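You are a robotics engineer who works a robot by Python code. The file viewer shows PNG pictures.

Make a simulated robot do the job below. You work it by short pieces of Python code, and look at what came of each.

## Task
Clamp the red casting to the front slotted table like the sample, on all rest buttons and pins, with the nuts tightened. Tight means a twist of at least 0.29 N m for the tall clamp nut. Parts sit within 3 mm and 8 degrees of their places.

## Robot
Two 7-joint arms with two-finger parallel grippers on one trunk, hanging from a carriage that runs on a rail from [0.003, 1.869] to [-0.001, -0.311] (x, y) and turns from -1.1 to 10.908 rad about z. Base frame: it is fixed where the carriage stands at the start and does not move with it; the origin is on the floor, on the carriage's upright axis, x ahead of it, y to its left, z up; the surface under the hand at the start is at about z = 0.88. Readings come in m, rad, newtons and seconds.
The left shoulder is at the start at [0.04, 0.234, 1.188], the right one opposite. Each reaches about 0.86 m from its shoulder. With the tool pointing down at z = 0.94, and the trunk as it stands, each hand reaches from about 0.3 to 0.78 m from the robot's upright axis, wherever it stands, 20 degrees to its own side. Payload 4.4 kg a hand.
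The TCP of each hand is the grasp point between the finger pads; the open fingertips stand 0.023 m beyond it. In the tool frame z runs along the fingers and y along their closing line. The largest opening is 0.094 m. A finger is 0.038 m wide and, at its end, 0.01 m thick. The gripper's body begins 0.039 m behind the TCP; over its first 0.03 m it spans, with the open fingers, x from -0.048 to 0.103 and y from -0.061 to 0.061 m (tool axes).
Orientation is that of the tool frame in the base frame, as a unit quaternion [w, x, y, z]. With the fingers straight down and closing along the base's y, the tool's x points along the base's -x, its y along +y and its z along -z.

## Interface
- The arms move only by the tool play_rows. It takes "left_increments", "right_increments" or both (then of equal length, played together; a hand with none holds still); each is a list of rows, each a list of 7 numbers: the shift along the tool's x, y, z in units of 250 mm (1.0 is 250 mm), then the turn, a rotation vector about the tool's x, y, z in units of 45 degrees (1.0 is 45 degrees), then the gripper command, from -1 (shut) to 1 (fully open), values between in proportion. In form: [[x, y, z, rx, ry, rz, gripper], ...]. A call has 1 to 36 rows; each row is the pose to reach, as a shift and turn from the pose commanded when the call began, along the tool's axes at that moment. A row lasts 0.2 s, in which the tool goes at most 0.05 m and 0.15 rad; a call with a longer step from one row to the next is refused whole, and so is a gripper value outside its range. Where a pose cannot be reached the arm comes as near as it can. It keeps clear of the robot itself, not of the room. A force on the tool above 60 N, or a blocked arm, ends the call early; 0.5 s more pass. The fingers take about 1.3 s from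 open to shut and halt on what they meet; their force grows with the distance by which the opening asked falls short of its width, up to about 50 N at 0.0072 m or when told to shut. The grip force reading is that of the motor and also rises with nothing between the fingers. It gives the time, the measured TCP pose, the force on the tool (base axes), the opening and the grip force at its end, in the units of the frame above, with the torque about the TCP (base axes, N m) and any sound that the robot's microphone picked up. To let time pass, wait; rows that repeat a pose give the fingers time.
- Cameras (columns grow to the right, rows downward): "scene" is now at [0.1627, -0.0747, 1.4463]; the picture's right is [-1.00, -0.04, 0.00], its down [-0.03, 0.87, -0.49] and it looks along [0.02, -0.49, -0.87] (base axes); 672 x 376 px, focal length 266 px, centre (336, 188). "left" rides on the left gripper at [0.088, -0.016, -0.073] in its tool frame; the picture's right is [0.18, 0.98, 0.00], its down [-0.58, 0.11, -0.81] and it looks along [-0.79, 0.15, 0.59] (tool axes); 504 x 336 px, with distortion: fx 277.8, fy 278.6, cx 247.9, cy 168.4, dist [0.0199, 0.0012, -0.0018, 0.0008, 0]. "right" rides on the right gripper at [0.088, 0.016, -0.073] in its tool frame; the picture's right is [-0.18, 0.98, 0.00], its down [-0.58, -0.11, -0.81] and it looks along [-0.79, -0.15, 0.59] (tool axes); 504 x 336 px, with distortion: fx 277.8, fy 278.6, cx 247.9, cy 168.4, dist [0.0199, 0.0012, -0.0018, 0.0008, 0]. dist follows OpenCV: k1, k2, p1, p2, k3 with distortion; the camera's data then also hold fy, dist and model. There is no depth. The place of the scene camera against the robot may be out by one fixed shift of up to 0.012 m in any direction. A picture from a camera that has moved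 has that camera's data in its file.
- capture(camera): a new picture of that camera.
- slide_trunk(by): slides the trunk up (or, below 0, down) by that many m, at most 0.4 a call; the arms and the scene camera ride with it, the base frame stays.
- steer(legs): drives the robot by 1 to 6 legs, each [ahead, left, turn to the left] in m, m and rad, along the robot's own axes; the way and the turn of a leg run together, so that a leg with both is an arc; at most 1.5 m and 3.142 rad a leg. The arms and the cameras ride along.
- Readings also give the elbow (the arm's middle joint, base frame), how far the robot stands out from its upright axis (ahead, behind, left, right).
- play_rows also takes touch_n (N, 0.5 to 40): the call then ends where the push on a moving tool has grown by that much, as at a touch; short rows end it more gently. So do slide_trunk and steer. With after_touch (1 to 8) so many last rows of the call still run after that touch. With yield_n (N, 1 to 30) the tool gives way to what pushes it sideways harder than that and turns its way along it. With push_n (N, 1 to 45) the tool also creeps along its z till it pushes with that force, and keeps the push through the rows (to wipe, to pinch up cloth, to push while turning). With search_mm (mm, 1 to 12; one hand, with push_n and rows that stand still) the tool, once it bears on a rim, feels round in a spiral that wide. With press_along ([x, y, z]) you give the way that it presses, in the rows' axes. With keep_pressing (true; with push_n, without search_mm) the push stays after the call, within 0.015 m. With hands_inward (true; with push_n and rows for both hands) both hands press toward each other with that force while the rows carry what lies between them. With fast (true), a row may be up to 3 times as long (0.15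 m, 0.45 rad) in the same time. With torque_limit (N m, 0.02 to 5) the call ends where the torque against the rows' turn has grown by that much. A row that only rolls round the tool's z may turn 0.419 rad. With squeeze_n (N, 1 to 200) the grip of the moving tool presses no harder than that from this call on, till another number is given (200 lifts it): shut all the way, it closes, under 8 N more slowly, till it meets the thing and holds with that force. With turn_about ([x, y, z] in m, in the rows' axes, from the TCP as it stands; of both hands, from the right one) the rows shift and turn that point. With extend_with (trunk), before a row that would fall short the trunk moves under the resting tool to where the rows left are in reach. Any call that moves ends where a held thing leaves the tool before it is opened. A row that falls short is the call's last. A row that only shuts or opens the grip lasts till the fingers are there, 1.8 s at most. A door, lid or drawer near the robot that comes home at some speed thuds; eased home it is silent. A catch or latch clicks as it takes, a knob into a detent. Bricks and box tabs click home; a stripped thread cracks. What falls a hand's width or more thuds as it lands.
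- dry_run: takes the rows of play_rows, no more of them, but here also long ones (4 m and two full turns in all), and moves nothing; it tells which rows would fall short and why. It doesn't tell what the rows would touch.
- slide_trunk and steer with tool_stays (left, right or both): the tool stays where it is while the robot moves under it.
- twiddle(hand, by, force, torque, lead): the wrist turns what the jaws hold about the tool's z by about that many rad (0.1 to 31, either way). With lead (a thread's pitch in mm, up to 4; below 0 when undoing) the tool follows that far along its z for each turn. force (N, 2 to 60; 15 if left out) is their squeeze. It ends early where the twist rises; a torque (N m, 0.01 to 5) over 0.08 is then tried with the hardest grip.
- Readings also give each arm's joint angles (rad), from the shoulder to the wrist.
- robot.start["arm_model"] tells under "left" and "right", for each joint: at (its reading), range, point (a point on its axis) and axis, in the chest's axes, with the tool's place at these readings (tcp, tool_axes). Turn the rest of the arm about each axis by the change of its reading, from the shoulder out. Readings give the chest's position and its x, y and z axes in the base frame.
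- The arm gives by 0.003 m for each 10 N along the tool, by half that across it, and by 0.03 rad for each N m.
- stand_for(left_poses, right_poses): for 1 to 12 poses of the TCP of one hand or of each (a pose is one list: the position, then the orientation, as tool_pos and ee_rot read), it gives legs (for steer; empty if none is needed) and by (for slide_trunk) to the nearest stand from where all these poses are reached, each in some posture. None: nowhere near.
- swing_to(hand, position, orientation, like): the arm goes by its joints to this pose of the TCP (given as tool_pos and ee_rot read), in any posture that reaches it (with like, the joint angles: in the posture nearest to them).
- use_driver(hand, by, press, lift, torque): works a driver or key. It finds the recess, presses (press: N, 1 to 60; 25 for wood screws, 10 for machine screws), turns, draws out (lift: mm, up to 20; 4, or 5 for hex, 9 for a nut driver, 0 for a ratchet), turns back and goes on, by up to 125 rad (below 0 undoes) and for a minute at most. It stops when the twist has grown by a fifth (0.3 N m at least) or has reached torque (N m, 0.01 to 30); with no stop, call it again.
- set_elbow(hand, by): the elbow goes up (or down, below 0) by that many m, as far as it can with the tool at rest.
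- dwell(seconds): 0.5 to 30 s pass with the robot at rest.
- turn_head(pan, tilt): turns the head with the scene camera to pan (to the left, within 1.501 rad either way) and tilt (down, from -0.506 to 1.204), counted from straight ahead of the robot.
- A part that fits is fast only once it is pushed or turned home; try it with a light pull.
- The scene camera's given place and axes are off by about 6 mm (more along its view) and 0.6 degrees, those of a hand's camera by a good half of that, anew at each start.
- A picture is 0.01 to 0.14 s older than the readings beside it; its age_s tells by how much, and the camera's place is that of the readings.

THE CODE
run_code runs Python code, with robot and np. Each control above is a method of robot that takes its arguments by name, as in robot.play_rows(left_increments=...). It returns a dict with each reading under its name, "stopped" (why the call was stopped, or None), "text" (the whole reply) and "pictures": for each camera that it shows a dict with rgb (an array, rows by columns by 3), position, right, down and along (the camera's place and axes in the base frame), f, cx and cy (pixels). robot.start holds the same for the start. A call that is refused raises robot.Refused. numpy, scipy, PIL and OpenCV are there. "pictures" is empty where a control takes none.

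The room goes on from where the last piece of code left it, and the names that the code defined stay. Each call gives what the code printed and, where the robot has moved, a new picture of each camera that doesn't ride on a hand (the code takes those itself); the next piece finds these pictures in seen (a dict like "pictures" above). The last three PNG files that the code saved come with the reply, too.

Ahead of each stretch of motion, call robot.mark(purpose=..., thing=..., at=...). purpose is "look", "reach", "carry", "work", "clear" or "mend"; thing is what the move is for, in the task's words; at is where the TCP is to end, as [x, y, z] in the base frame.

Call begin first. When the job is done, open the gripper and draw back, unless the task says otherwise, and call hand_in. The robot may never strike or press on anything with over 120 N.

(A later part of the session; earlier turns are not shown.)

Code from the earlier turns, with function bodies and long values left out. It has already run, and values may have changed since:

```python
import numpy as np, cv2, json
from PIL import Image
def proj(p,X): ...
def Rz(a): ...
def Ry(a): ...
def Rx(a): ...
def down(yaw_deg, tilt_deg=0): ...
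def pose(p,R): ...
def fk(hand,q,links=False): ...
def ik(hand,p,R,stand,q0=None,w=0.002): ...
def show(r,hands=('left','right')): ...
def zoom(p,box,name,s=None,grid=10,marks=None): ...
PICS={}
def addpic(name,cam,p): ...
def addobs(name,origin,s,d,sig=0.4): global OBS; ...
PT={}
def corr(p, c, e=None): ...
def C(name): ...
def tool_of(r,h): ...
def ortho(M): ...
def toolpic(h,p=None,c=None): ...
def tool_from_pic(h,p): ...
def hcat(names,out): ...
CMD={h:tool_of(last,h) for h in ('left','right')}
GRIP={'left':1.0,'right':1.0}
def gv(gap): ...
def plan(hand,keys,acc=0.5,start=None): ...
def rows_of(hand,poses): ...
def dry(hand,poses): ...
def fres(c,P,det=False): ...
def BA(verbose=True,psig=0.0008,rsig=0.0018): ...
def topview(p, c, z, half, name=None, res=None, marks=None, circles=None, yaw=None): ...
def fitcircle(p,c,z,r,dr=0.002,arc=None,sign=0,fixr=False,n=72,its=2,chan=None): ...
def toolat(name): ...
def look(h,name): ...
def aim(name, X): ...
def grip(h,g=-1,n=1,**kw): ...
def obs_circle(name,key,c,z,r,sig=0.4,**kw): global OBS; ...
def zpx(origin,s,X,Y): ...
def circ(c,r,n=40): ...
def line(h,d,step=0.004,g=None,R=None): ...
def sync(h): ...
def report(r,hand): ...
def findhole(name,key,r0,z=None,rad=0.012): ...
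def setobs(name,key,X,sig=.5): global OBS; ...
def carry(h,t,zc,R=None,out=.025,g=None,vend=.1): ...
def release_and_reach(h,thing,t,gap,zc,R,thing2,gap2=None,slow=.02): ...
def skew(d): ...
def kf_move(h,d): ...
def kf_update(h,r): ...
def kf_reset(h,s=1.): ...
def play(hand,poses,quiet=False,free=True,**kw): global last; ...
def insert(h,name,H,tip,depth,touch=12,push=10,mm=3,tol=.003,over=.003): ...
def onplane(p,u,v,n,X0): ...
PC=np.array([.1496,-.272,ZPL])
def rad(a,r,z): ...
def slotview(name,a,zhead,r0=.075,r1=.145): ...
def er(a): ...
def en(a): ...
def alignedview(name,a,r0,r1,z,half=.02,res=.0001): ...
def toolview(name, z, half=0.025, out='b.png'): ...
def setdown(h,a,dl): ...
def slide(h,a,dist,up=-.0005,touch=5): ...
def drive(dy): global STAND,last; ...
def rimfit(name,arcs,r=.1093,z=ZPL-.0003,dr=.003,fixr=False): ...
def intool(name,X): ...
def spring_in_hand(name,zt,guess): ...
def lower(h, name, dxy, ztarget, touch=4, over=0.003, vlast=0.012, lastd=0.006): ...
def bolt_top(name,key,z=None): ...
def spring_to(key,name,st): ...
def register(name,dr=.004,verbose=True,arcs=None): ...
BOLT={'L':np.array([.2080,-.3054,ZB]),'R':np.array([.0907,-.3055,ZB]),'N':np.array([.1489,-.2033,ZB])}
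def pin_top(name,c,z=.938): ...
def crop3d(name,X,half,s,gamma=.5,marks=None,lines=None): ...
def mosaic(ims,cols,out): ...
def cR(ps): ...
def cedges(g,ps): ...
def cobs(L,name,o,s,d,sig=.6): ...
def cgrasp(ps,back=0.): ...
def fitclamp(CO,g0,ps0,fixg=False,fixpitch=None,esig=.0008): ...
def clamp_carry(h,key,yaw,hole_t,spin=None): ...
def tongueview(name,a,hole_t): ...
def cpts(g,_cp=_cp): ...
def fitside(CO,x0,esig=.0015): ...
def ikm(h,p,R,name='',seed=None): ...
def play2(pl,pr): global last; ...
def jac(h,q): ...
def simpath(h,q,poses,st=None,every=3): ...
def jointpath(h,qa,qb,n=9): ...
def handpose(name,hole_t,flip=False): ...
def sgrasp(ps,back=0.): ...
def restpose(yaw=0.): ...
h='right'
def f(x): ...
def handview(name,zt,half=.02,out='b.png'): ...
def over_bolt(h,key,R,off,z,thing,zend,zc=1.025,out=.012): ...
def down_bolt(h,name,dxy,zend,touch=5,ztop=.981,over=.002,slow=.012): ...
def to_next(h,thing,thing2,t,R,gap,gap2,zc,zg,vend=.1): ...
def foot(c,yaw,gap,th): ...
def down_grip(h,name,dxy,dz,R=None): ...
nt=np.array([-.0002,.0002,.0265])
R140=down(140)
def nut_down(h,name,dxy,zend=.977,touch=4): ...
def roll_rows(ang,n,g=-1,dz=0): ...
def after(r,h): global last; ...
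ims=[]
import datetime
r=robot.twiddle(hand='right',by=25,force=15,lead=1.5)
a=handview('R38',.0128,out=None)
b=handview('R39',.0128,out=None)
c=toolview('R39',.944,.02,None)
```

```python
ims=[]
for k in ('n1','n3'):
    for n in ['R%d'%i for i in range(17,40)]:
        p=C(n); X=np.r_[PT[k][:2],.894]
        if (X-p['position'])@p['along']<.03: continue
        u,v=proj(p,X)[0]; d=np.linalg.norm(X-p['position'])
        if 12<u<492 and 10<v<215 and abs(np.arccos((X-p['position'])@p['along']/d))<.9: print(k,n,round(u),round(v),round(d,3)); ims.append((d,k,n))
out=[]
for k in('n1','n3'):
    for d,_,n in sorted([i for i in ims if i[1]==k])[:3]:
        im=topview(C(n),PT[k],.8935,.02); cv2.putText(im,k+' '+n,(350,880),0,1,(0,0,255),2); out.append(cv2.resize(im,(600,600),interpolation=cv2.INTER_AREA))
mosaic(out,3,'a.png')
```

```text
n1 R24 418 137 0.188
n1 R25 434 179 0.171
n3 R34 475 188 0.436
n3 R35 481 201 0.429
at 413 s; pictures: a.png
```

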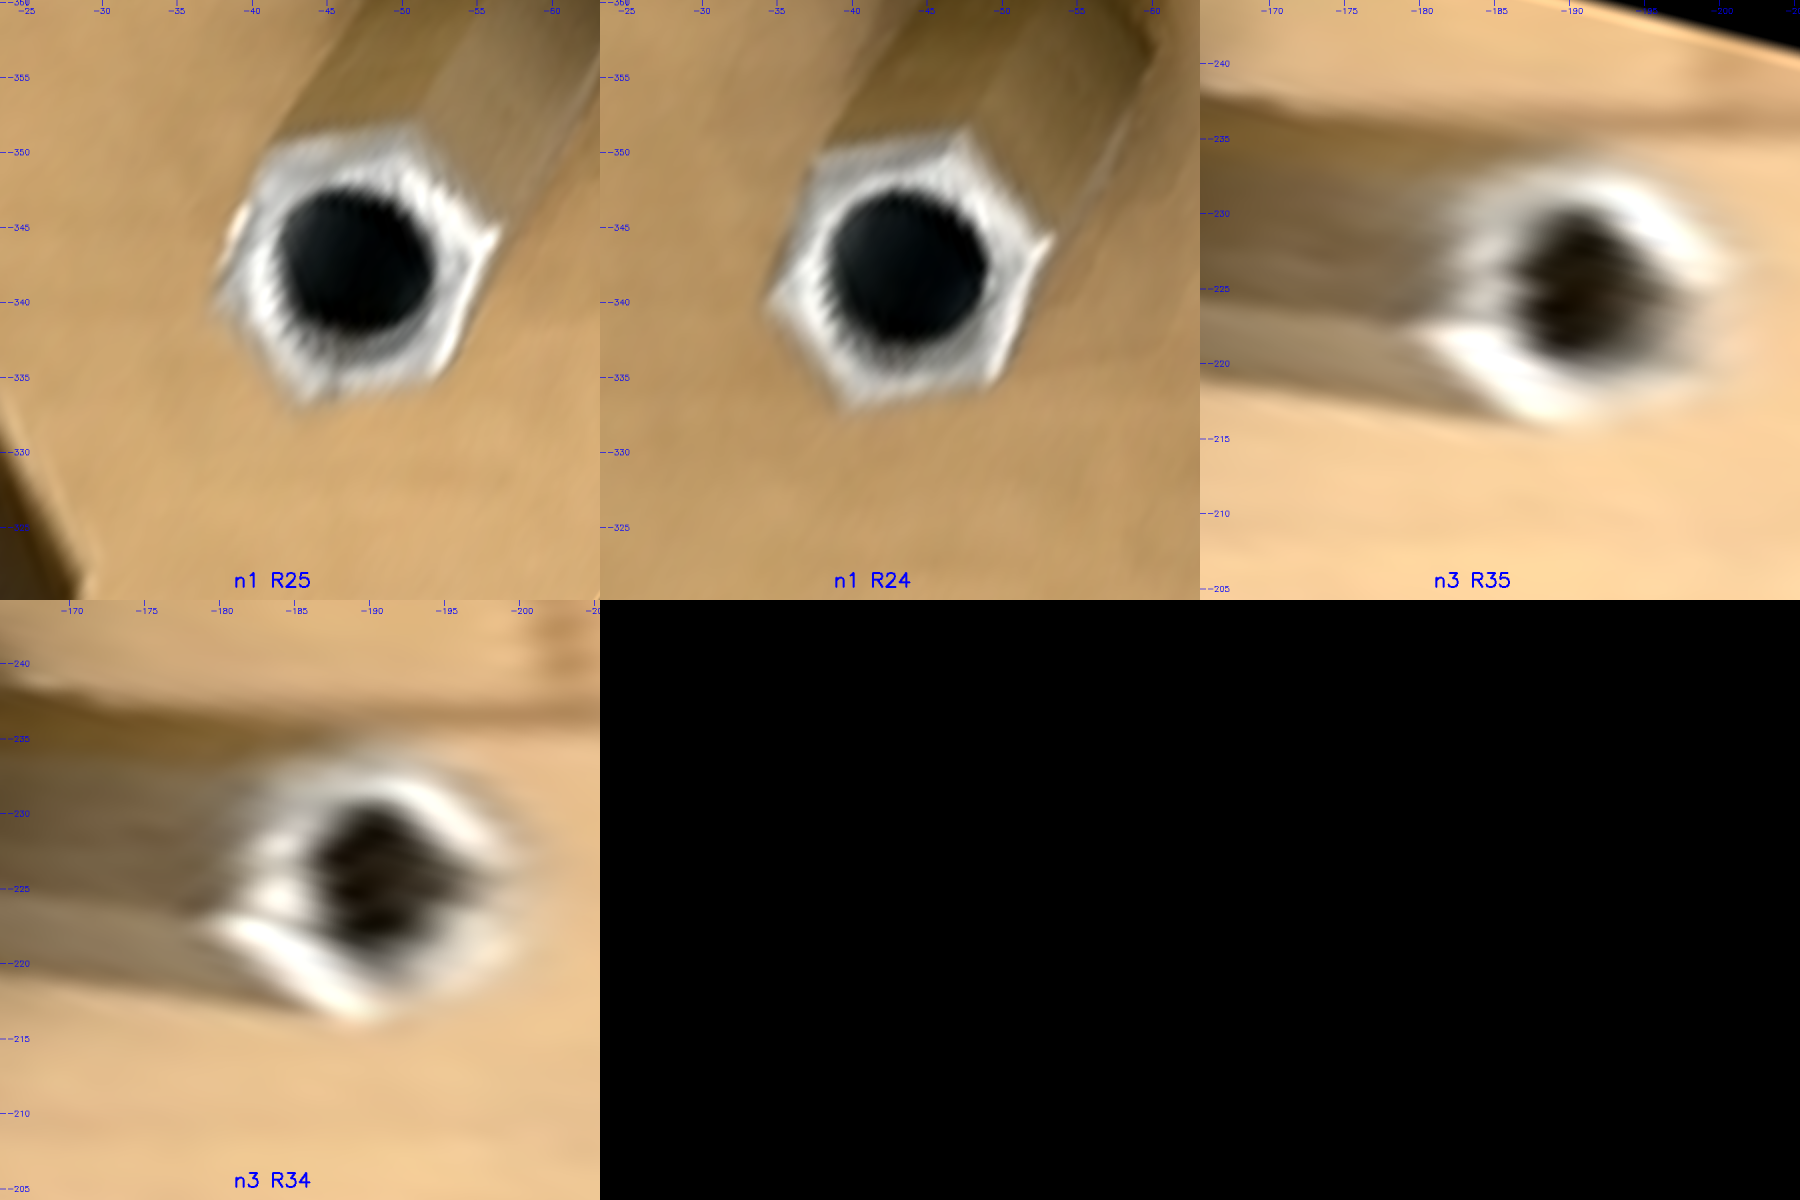

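```python
CMD[h]=(CMD[h][0],CMD[h][1]); GRIP[h]=gv(.0268); print(CMD[h])
R78=down(78)
r=to_next(h,'nut','nut',np.r_[-.1866,-.2255,.935],R78,.0268,.034,1.012,.907)
look(h,'R40'); print(toolat('R40')[0],CMD[h][0])
a=toolview('R40',.893,.02,None); b=toolview('R40',.893,.06,None)
Image.fromarray(np.concatenate([a,b],1)).save('b.png')
```

```text
(array([ 0.1502, -0.2026,  0.9759]), array([[-0.7777, -0.6286,  0.002 ],
       [-0.6286,  0.7777, -0.0009],
       [-0.001 , -0.002 , -1.    ]]))
dry 14 every row is in reach
right t 415.9 stop: None | pos [-0.1877 -0.2237  0.9335] meas-cmd mm [-1.1  1.8 -1.5] rot mrad [-1.3  1.6 -3.1] | F [0.0, 0.5, 0.5] T [-0.02, 0.03, 0.0] gap 0.034 grip 0.0 j7 -1.494
[-0.1878 -0.2234  0.9344] [-0.1876 -0.2238  0.9337]
at 416 s; pictures: scene, b.png
```

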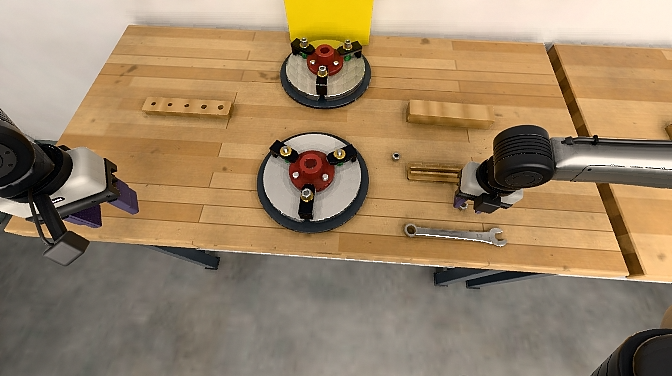

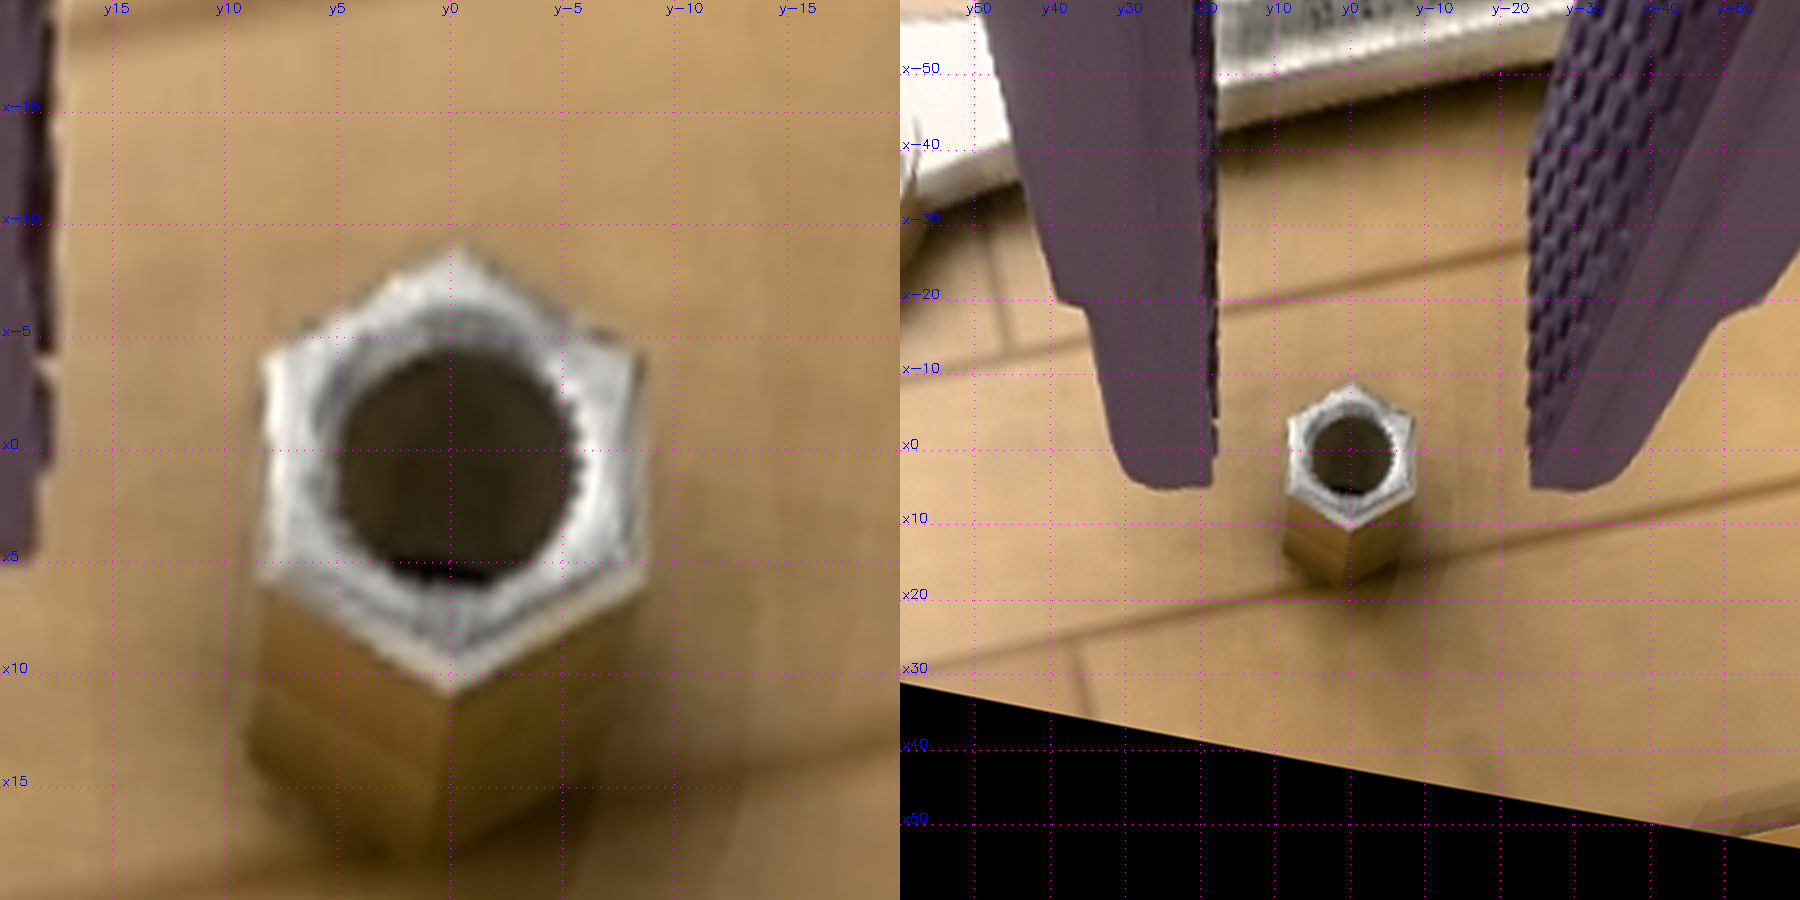

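```python
r=down_grip(h,'R40',(.0010,-.0001),.027)
look(h,'R41'); a0=handview('R41',.0128,out=None)
assert .015<r['right_finger_gap']<.0175
r=over_bolt(h,'L',R140,nt,1.003,'nut',.978,zc=1.03,out=.012)
look(h,'R42'); register('R42')
a=handview('R42',.0128,out=None); b=toolview('R42',.958,.02,None)
Image.fromarray(np.concatenate([a,b],1)).save('b.png')
Image.fromarray(cv2.resize(PICS['R42'][1]['rgb'],None,fx=2,fy=2,interpolation=cv2.INTER_CUBIC)).save('a.png')
print(intool('R42',BOLT['L']))
```

```text
right t 416.7 stop: None | pos [-0.1873 -0.2253  0.9059] meas-cmd mm [ 0.4 -0.5 -0.8] rot mrad [-0.1  0.7  0.2] | F [-0.3, -0.1, -0.5] T [0.0, -0.01, 0.01] gap 0.034 grip 0.1 j7 -1.489
right t 417.7 stop: None | pos [-0.1874 -0.2253  0.9061] meas-cmd mm [ 0.1 -0.3 -0.2] rot mrad [-0.   0.5  0. ] | F [1.0, -0.1, -0.3] T [-0.01, 0.0, 0.02] gap 0.016 grip 49.5 j7 -1.487
  + right_mean force [0.09, 0.05, 0.21]
dry 17 every row is in reach
right t 421.5 stop: None | pos [ 0.2083 -0.3072  1.003 ] meas-cmd mm [ 0.  -0.9  0. ] rot mrad [1.4 3.8 0.2] | F [-0.4, 0.4, -0.2] T [-0.01, 0.01, 0.04] gap 0.016 grip 50.0 j7 -2.365
R42 shift mm [ 1.07 -0.26  0.63] n 107 res mm 0.15 tool [ 0.2087 -0.3073  1.0031]
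[-0.0011 -0.0004  0.0451]
at 421 s; pictures: scene, b.png, a.png
```

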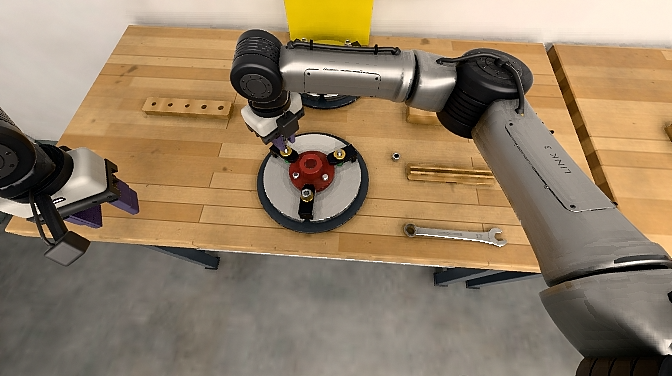

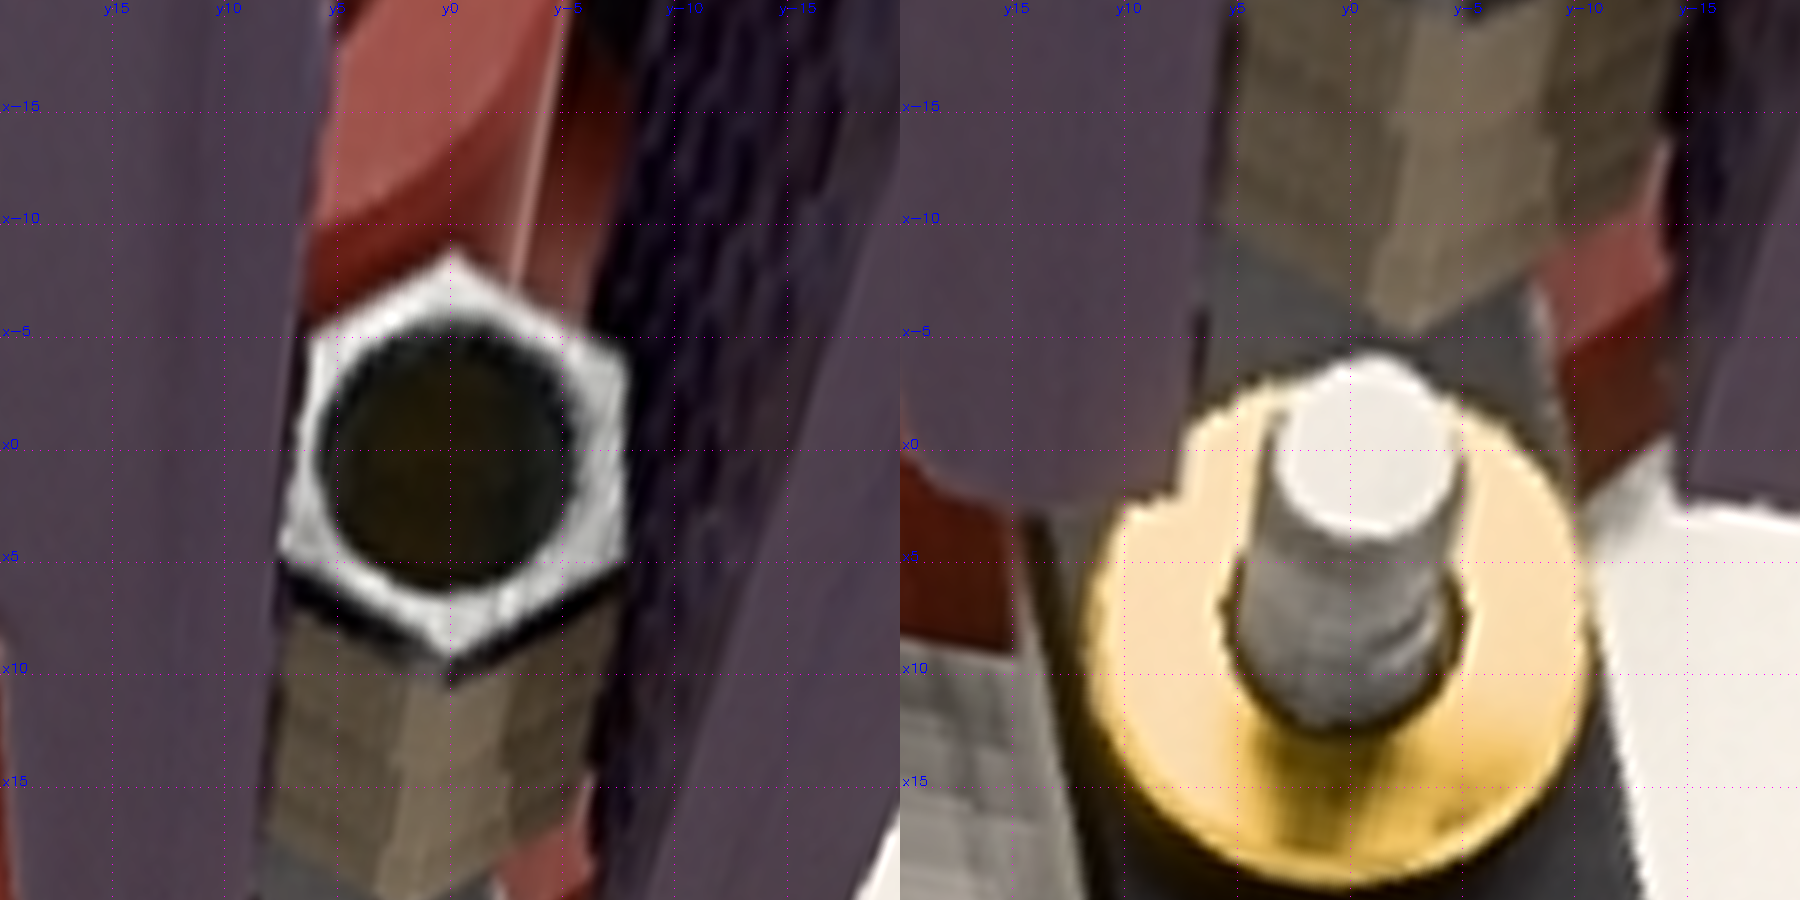

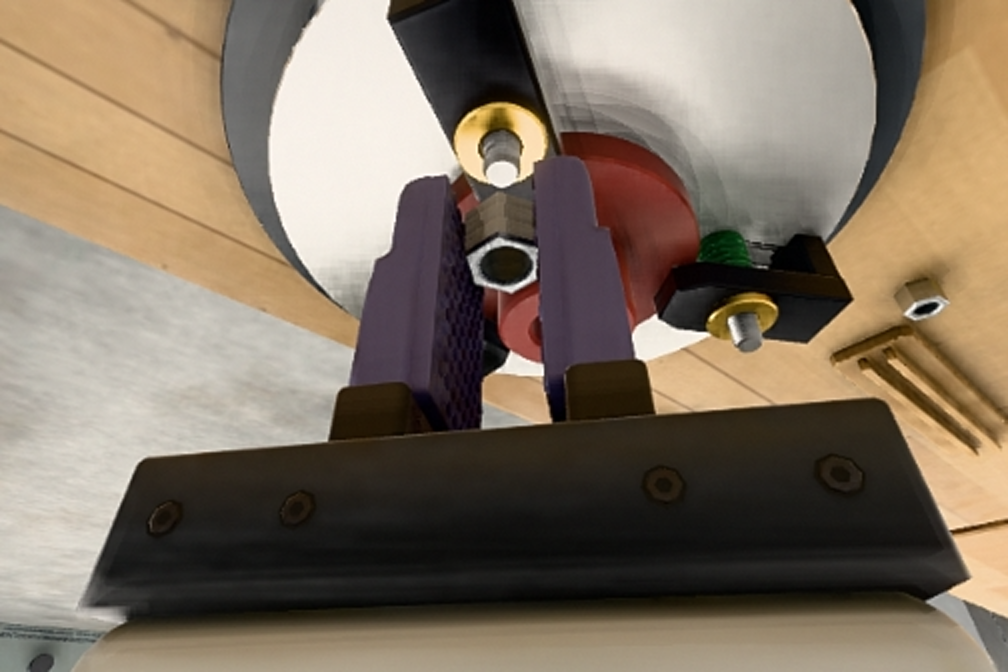

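```python
ims=[]
for n in('R34','R42'):
    im=cv2.resize(PICS[n][1]['rgb'][92:152,226:276],None,fx=16,fy=16,interpolation=cv2.INTER_CUBIC).copy(); ims.append(im)
Image.fromarray(np.concatenate(ims,1)).save('a.png')
a=handview('R33',.0128,out=None); b=handview('R41',.0128,out=None)
Image.fromarray(np.concatenate([a,b],1)).save('b.png')
```

```text
at 421 s; pictures: a.png, b.png
```

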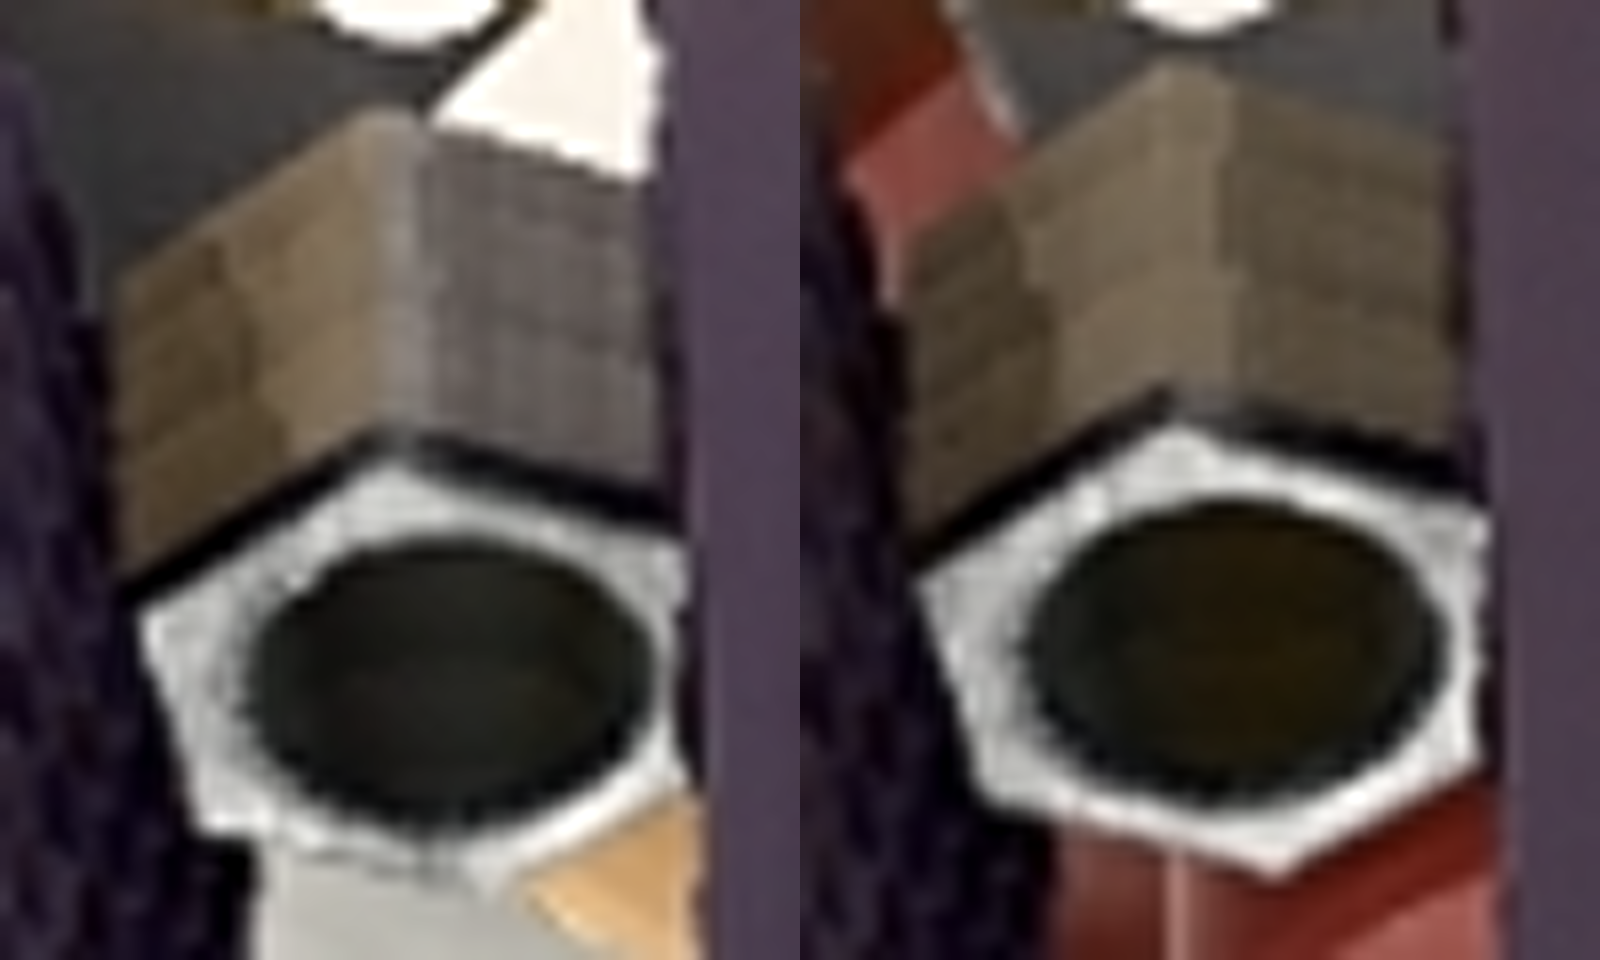

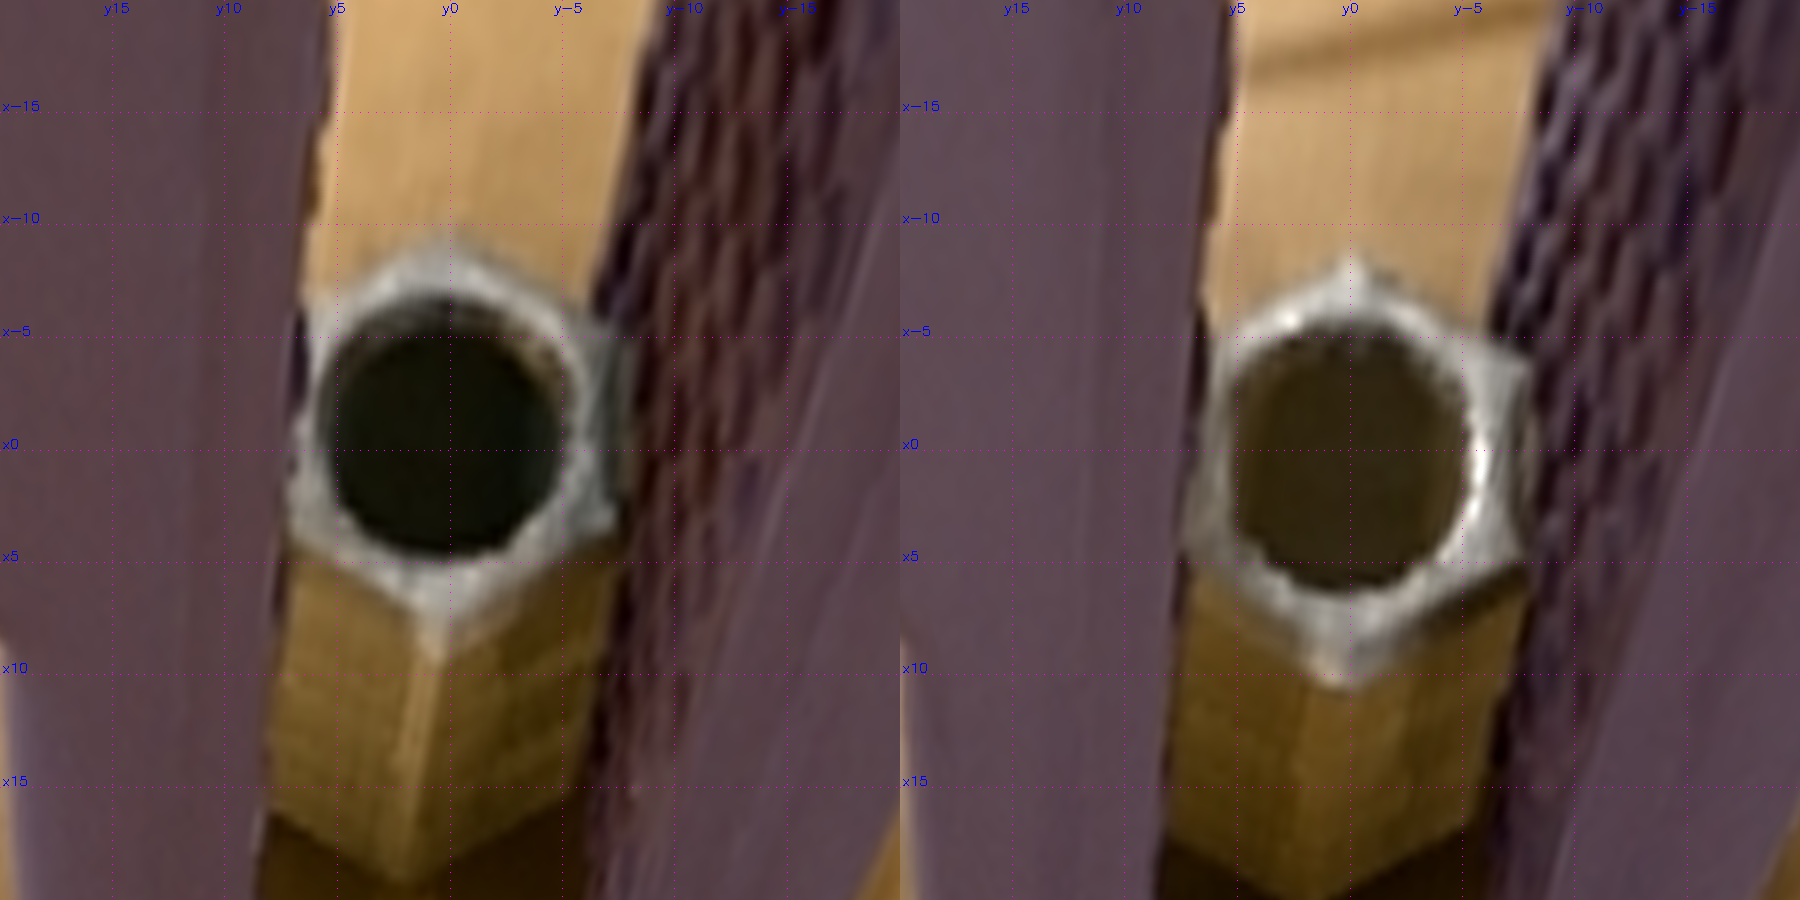

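```python
r=nut_down(h,'R42',(-.0014,-.0007),zend=.974)
look(h,'R43'); register('R43')
a=handview('R43',.0128,out=None); b=toolview('R43',.945,.02,None)
Image.fromarray(np.concatenate([a,b],1)).save('b.png')
```

```text
right t 424.0 stop: stopped in row 10 (right hand): the force on the tool changed by as much as was asked; the commanded pose now lies on the row's line, as far along as the tool got | pos [ 0.2082 -0.305   0.978 ] meas-cmd mm [0.5 0.3 0. ] rot mrad [ 0.2  1.  -1.7] | F [0.3, -0.2, 0.4] T [-0.03, -0.06, 0.0] gap 0.016 grip 50.1 j7 -2.368
R43 shift mm [ 1.8  0.2 -0.2] n 99 res mm 0.11 tool [ 0.2084 -0.3063  0.9781]
at 424 s; pictures: scene, b.png
```

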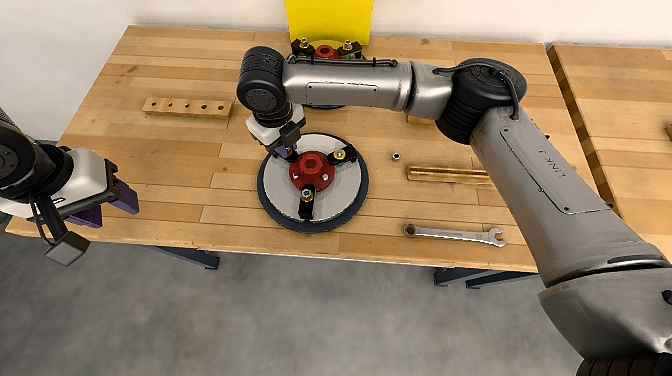

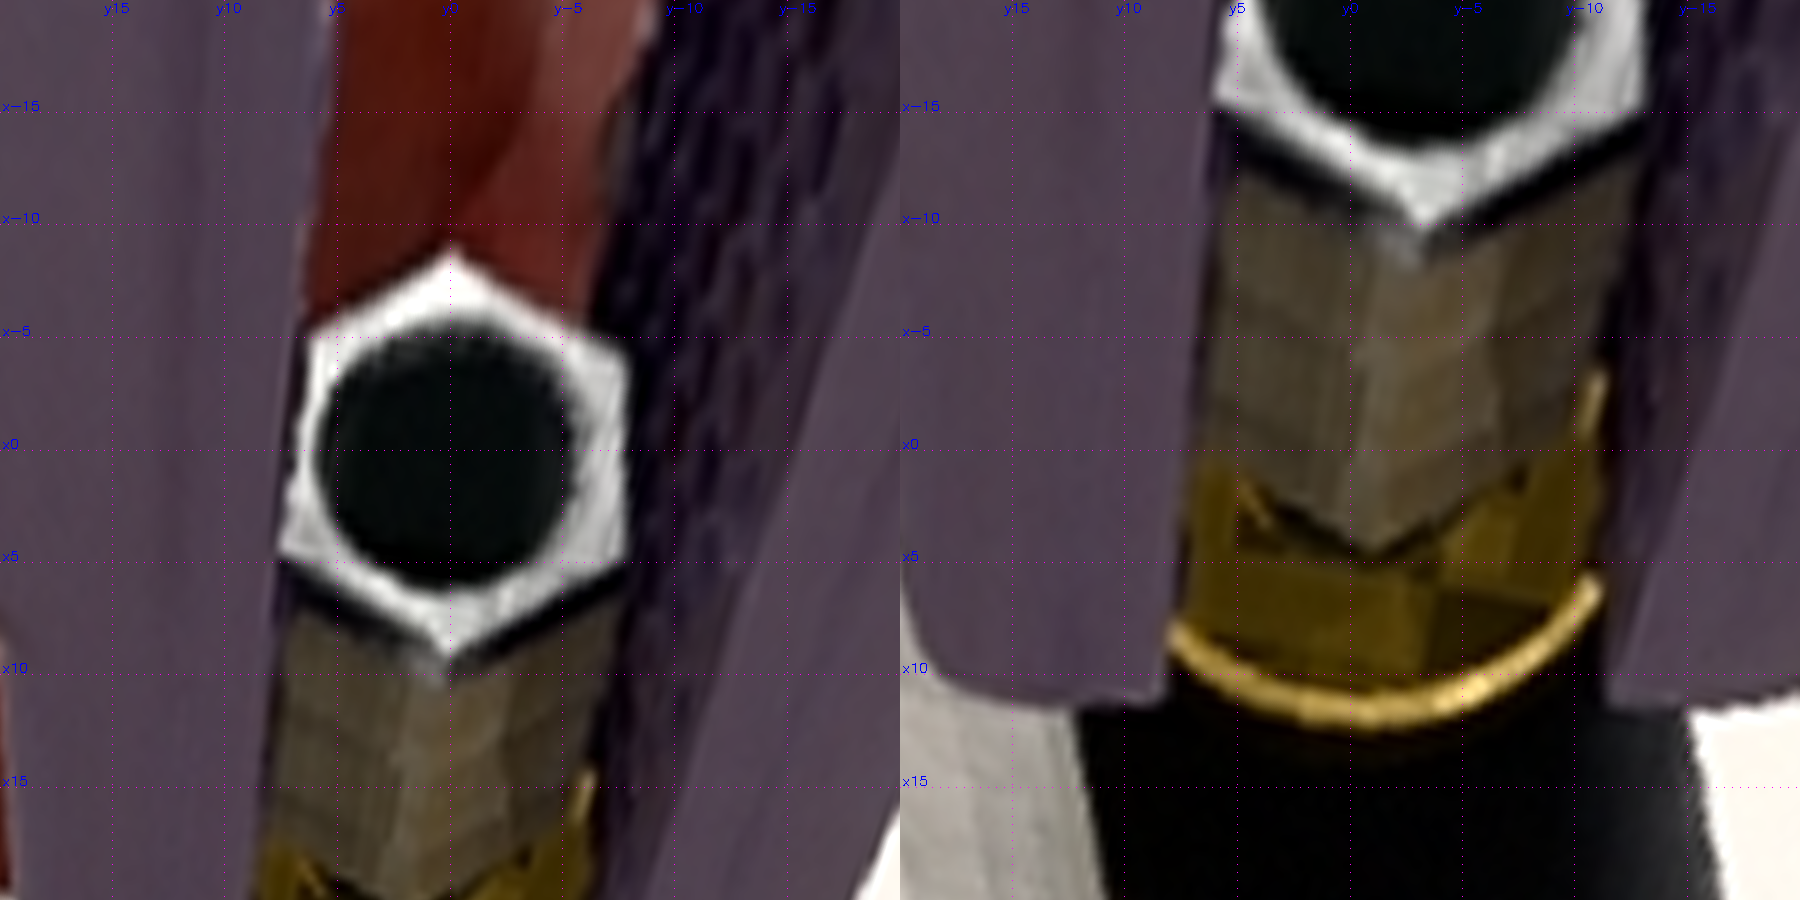

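```python
robot.mark(purpose='work',thing='nut',at=[float(BOLT['L'][0]),float(BOLT['L'][1]),.973])
r=robot.play_rows(right_increments=roll_rows(2.6,8),push_n=3,torque_limit=.15); after(r,h)
look(h,'R44'); register('R44')
a=handview('R44',.0128,out=None); b=toolview('R44',.945,.02,None)
Image.fromarray(np.concatenate([a,b],1)).save('b.png')
print(r['stopped'])
```

```text
right t 426.2 stop: None | pos [ 0.2087 -0.3051  0.9778] meas-cmd mm [0.3 0.5 0. ] rot mrad [0.8 0.7 1.2] | F [2.6, 1.0, 2.9] T [0.02, -0.17, 0.03] gap 0.016 grip 50.0 j7 0.19
R44 shift mm [ 0.05 -0.4   0.02] n 68 res mm 0.06 tool [ 0.2081 -0.3064  0.9778]
None
at 426 s; pictures: scene, b.png
```

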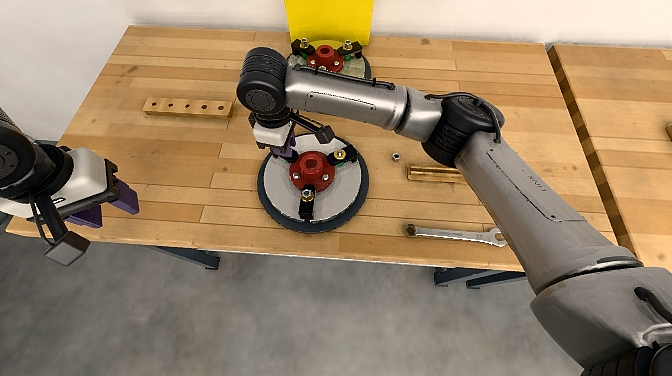

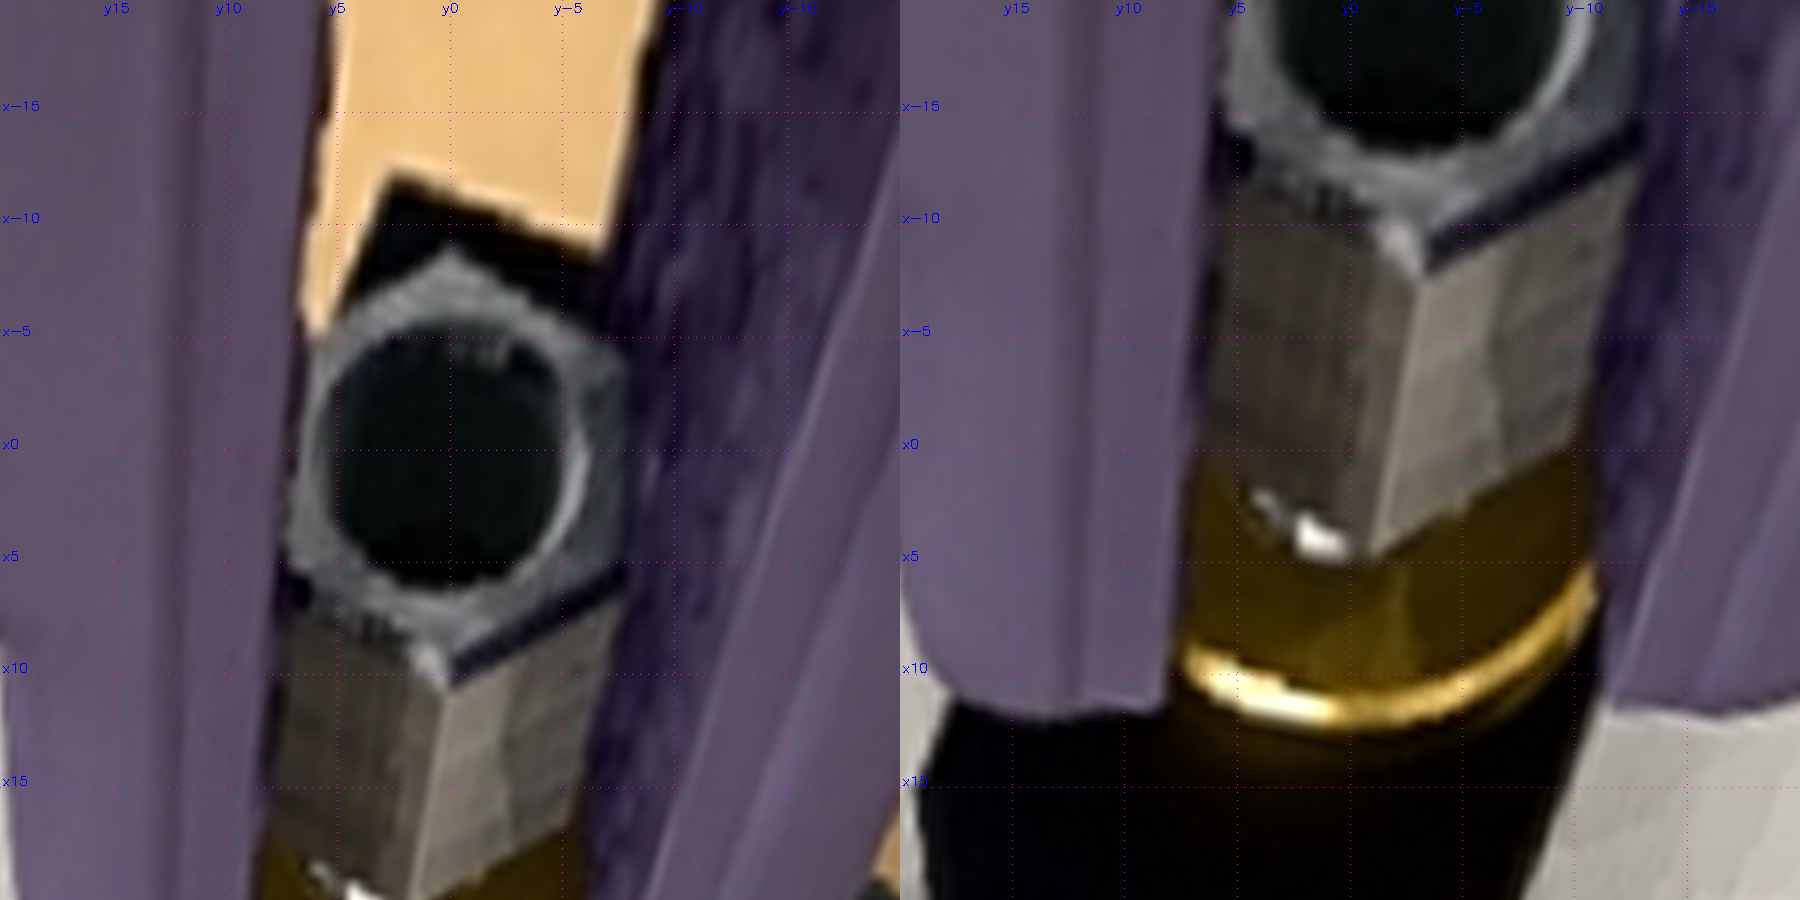

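```python
r=robot.twiddle(hand='right',by=31,force=15,lead=1.5); after(r,h); print(r['stopped'])
look(h,'R45'); register('R45')
b=handview('R45',.0128,out=None); c=toolview('R45',.944,.02,None)
Image.fromarray(np.concatenate([b,c],1)).save('b.png')
Image.fromarray(cv2.resize(PICS['R45'][1]['rgb'],None,fx=2,fy=2,interpolation=cv2.INTER_CUBIC)).save('a.png')
print(np.degrees(np.arctan2(-CMD[h][1][1,0],-CMD[h][1][0,0])))
```

```text
right t 484.3 stop: None | pos [ 0.2093 -0.3053  0.9728] meas-cmd mm [-0.3  0.  -0.5] rot mrad [-0.8  0.   1.1] | F [0.1, -0.4, 0.3] T [-0.01, 0.01, 0.01] gap 0.0266 grip 0.1 j7 2.52
  + right_mean force [0.06, 0.12, -0.19]
  + fingers rolled 18.151
  + strokes 7
None
R45 shift mm [-0.15 -0.79  0.01] n 62 res mm 0.14 tool [ 0.2097 -0.3061  0.9737]
-149.93476985765787
at 484 s; pictures: scene, b.png, a.png
```

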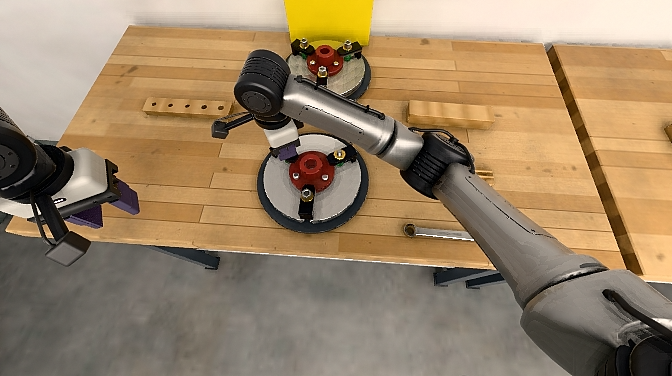

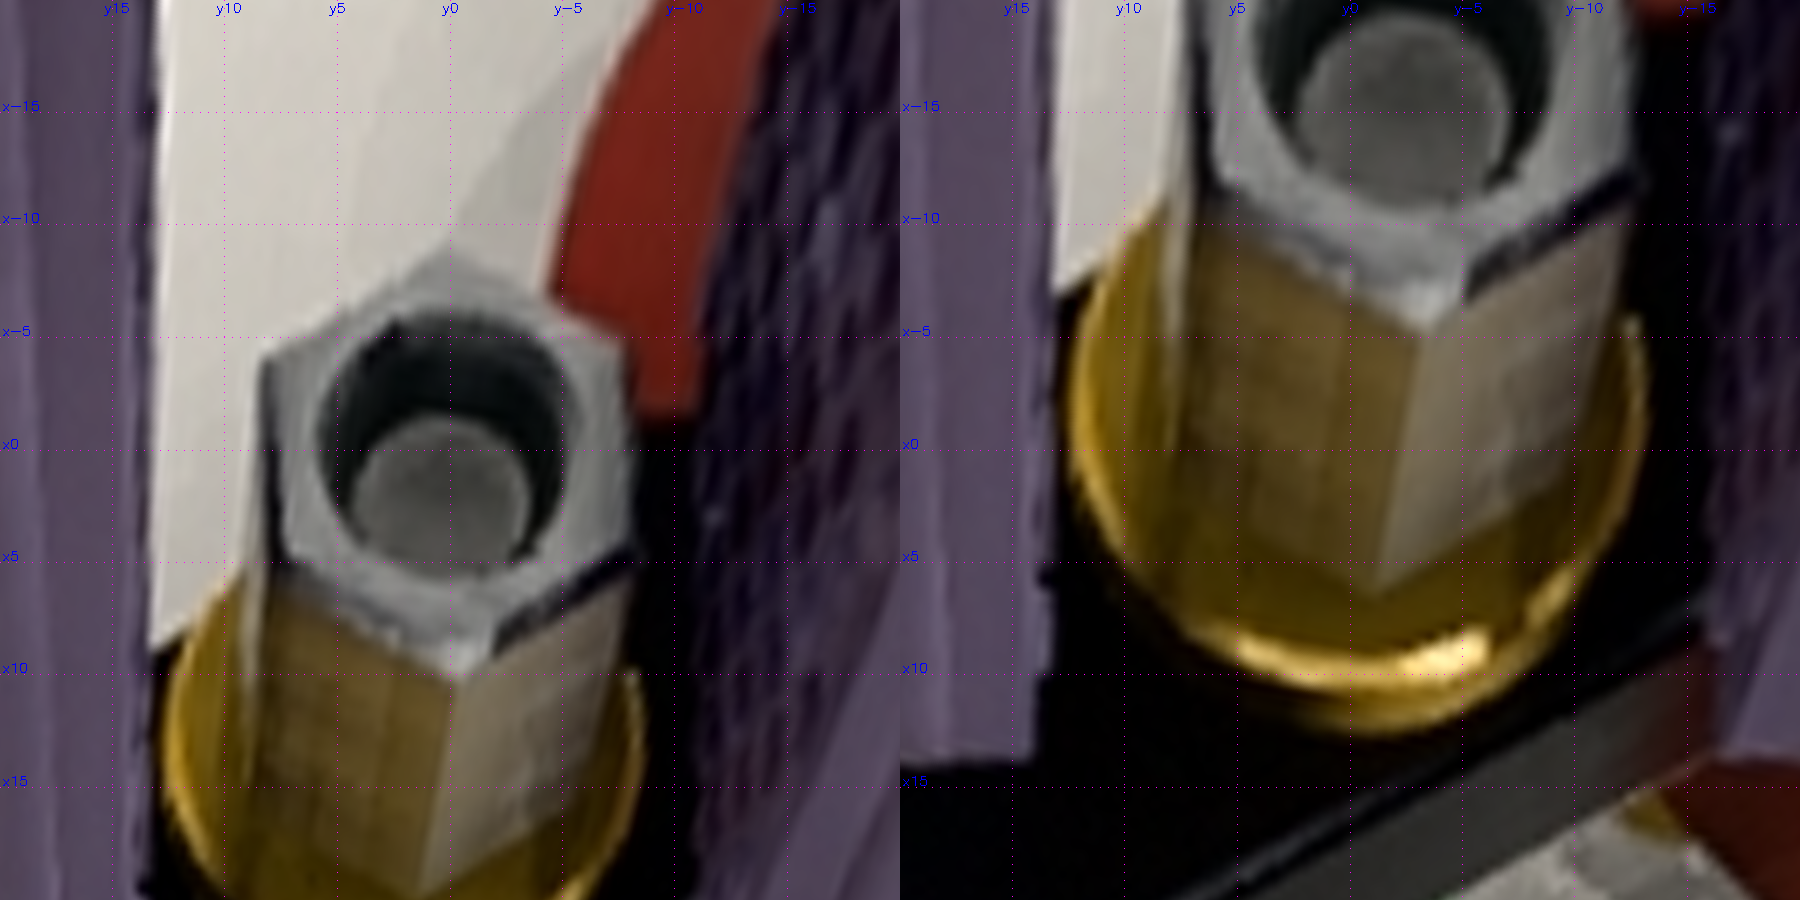

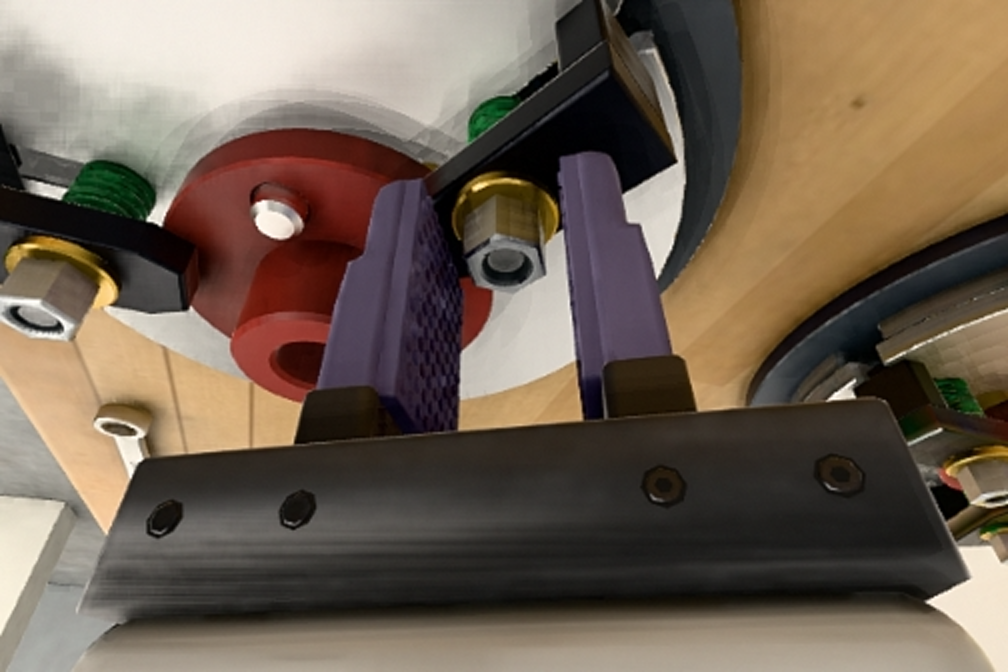

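```python
r=robot.twiddle(hand='right',by=12,force=15,lead=1.5); after(r,h); print(r['stopped'])
look(h,'R46'); register('R46')
b=handview('R46',.0128,out=None); c=toolview('R46',.944,.02,None)
Image.fromarray(np.concatenate([b,c],1)).save('b.png')
Image.fromarray(cv2.resize(PICS['R46'][1]['rgb'],None,fx=2,fy=2,interpolation=cv2.INTER_CUBIC)).save('a.png')
yawof=lambda R:np.degrees(np.arctan2(-R[1,0],-R[0,0])); print(yawof(CMD[h][1]),r['right_joint angles'])
```

```text
right t 530.6 stop: it turns too hard, or the strokes slip, at about 0.28 N m | pos [ 0.2077 -0.3053  0.9731] meas-cmd mm [-0.4 -0.1  0.6] rot mrad [-0.1 -0.2 -1.1] | F [0.6, -1.0, 0.0] T [0.01, 0.01, -0.01] gap 0.0267 grip 0.1 j7 -1.361
  + right_mean force [0.13, 0.23, -0.03]
  + fingers rolled 3.735
  + strokes 6
it turns too hard, or the strokes slip, at about 0.28 N m
R46 shift mm [ 0.32 -0.73  0.16] n 33 res mm 0.1 tool [ 0.2089 -0.3059  0.972 ]
80.73109851602499 [1.248, 0.354, -1.272, 1.559, 1.255, -1.737, -1.361]
at 531 s; pictures: scene, b.png, a.png
```

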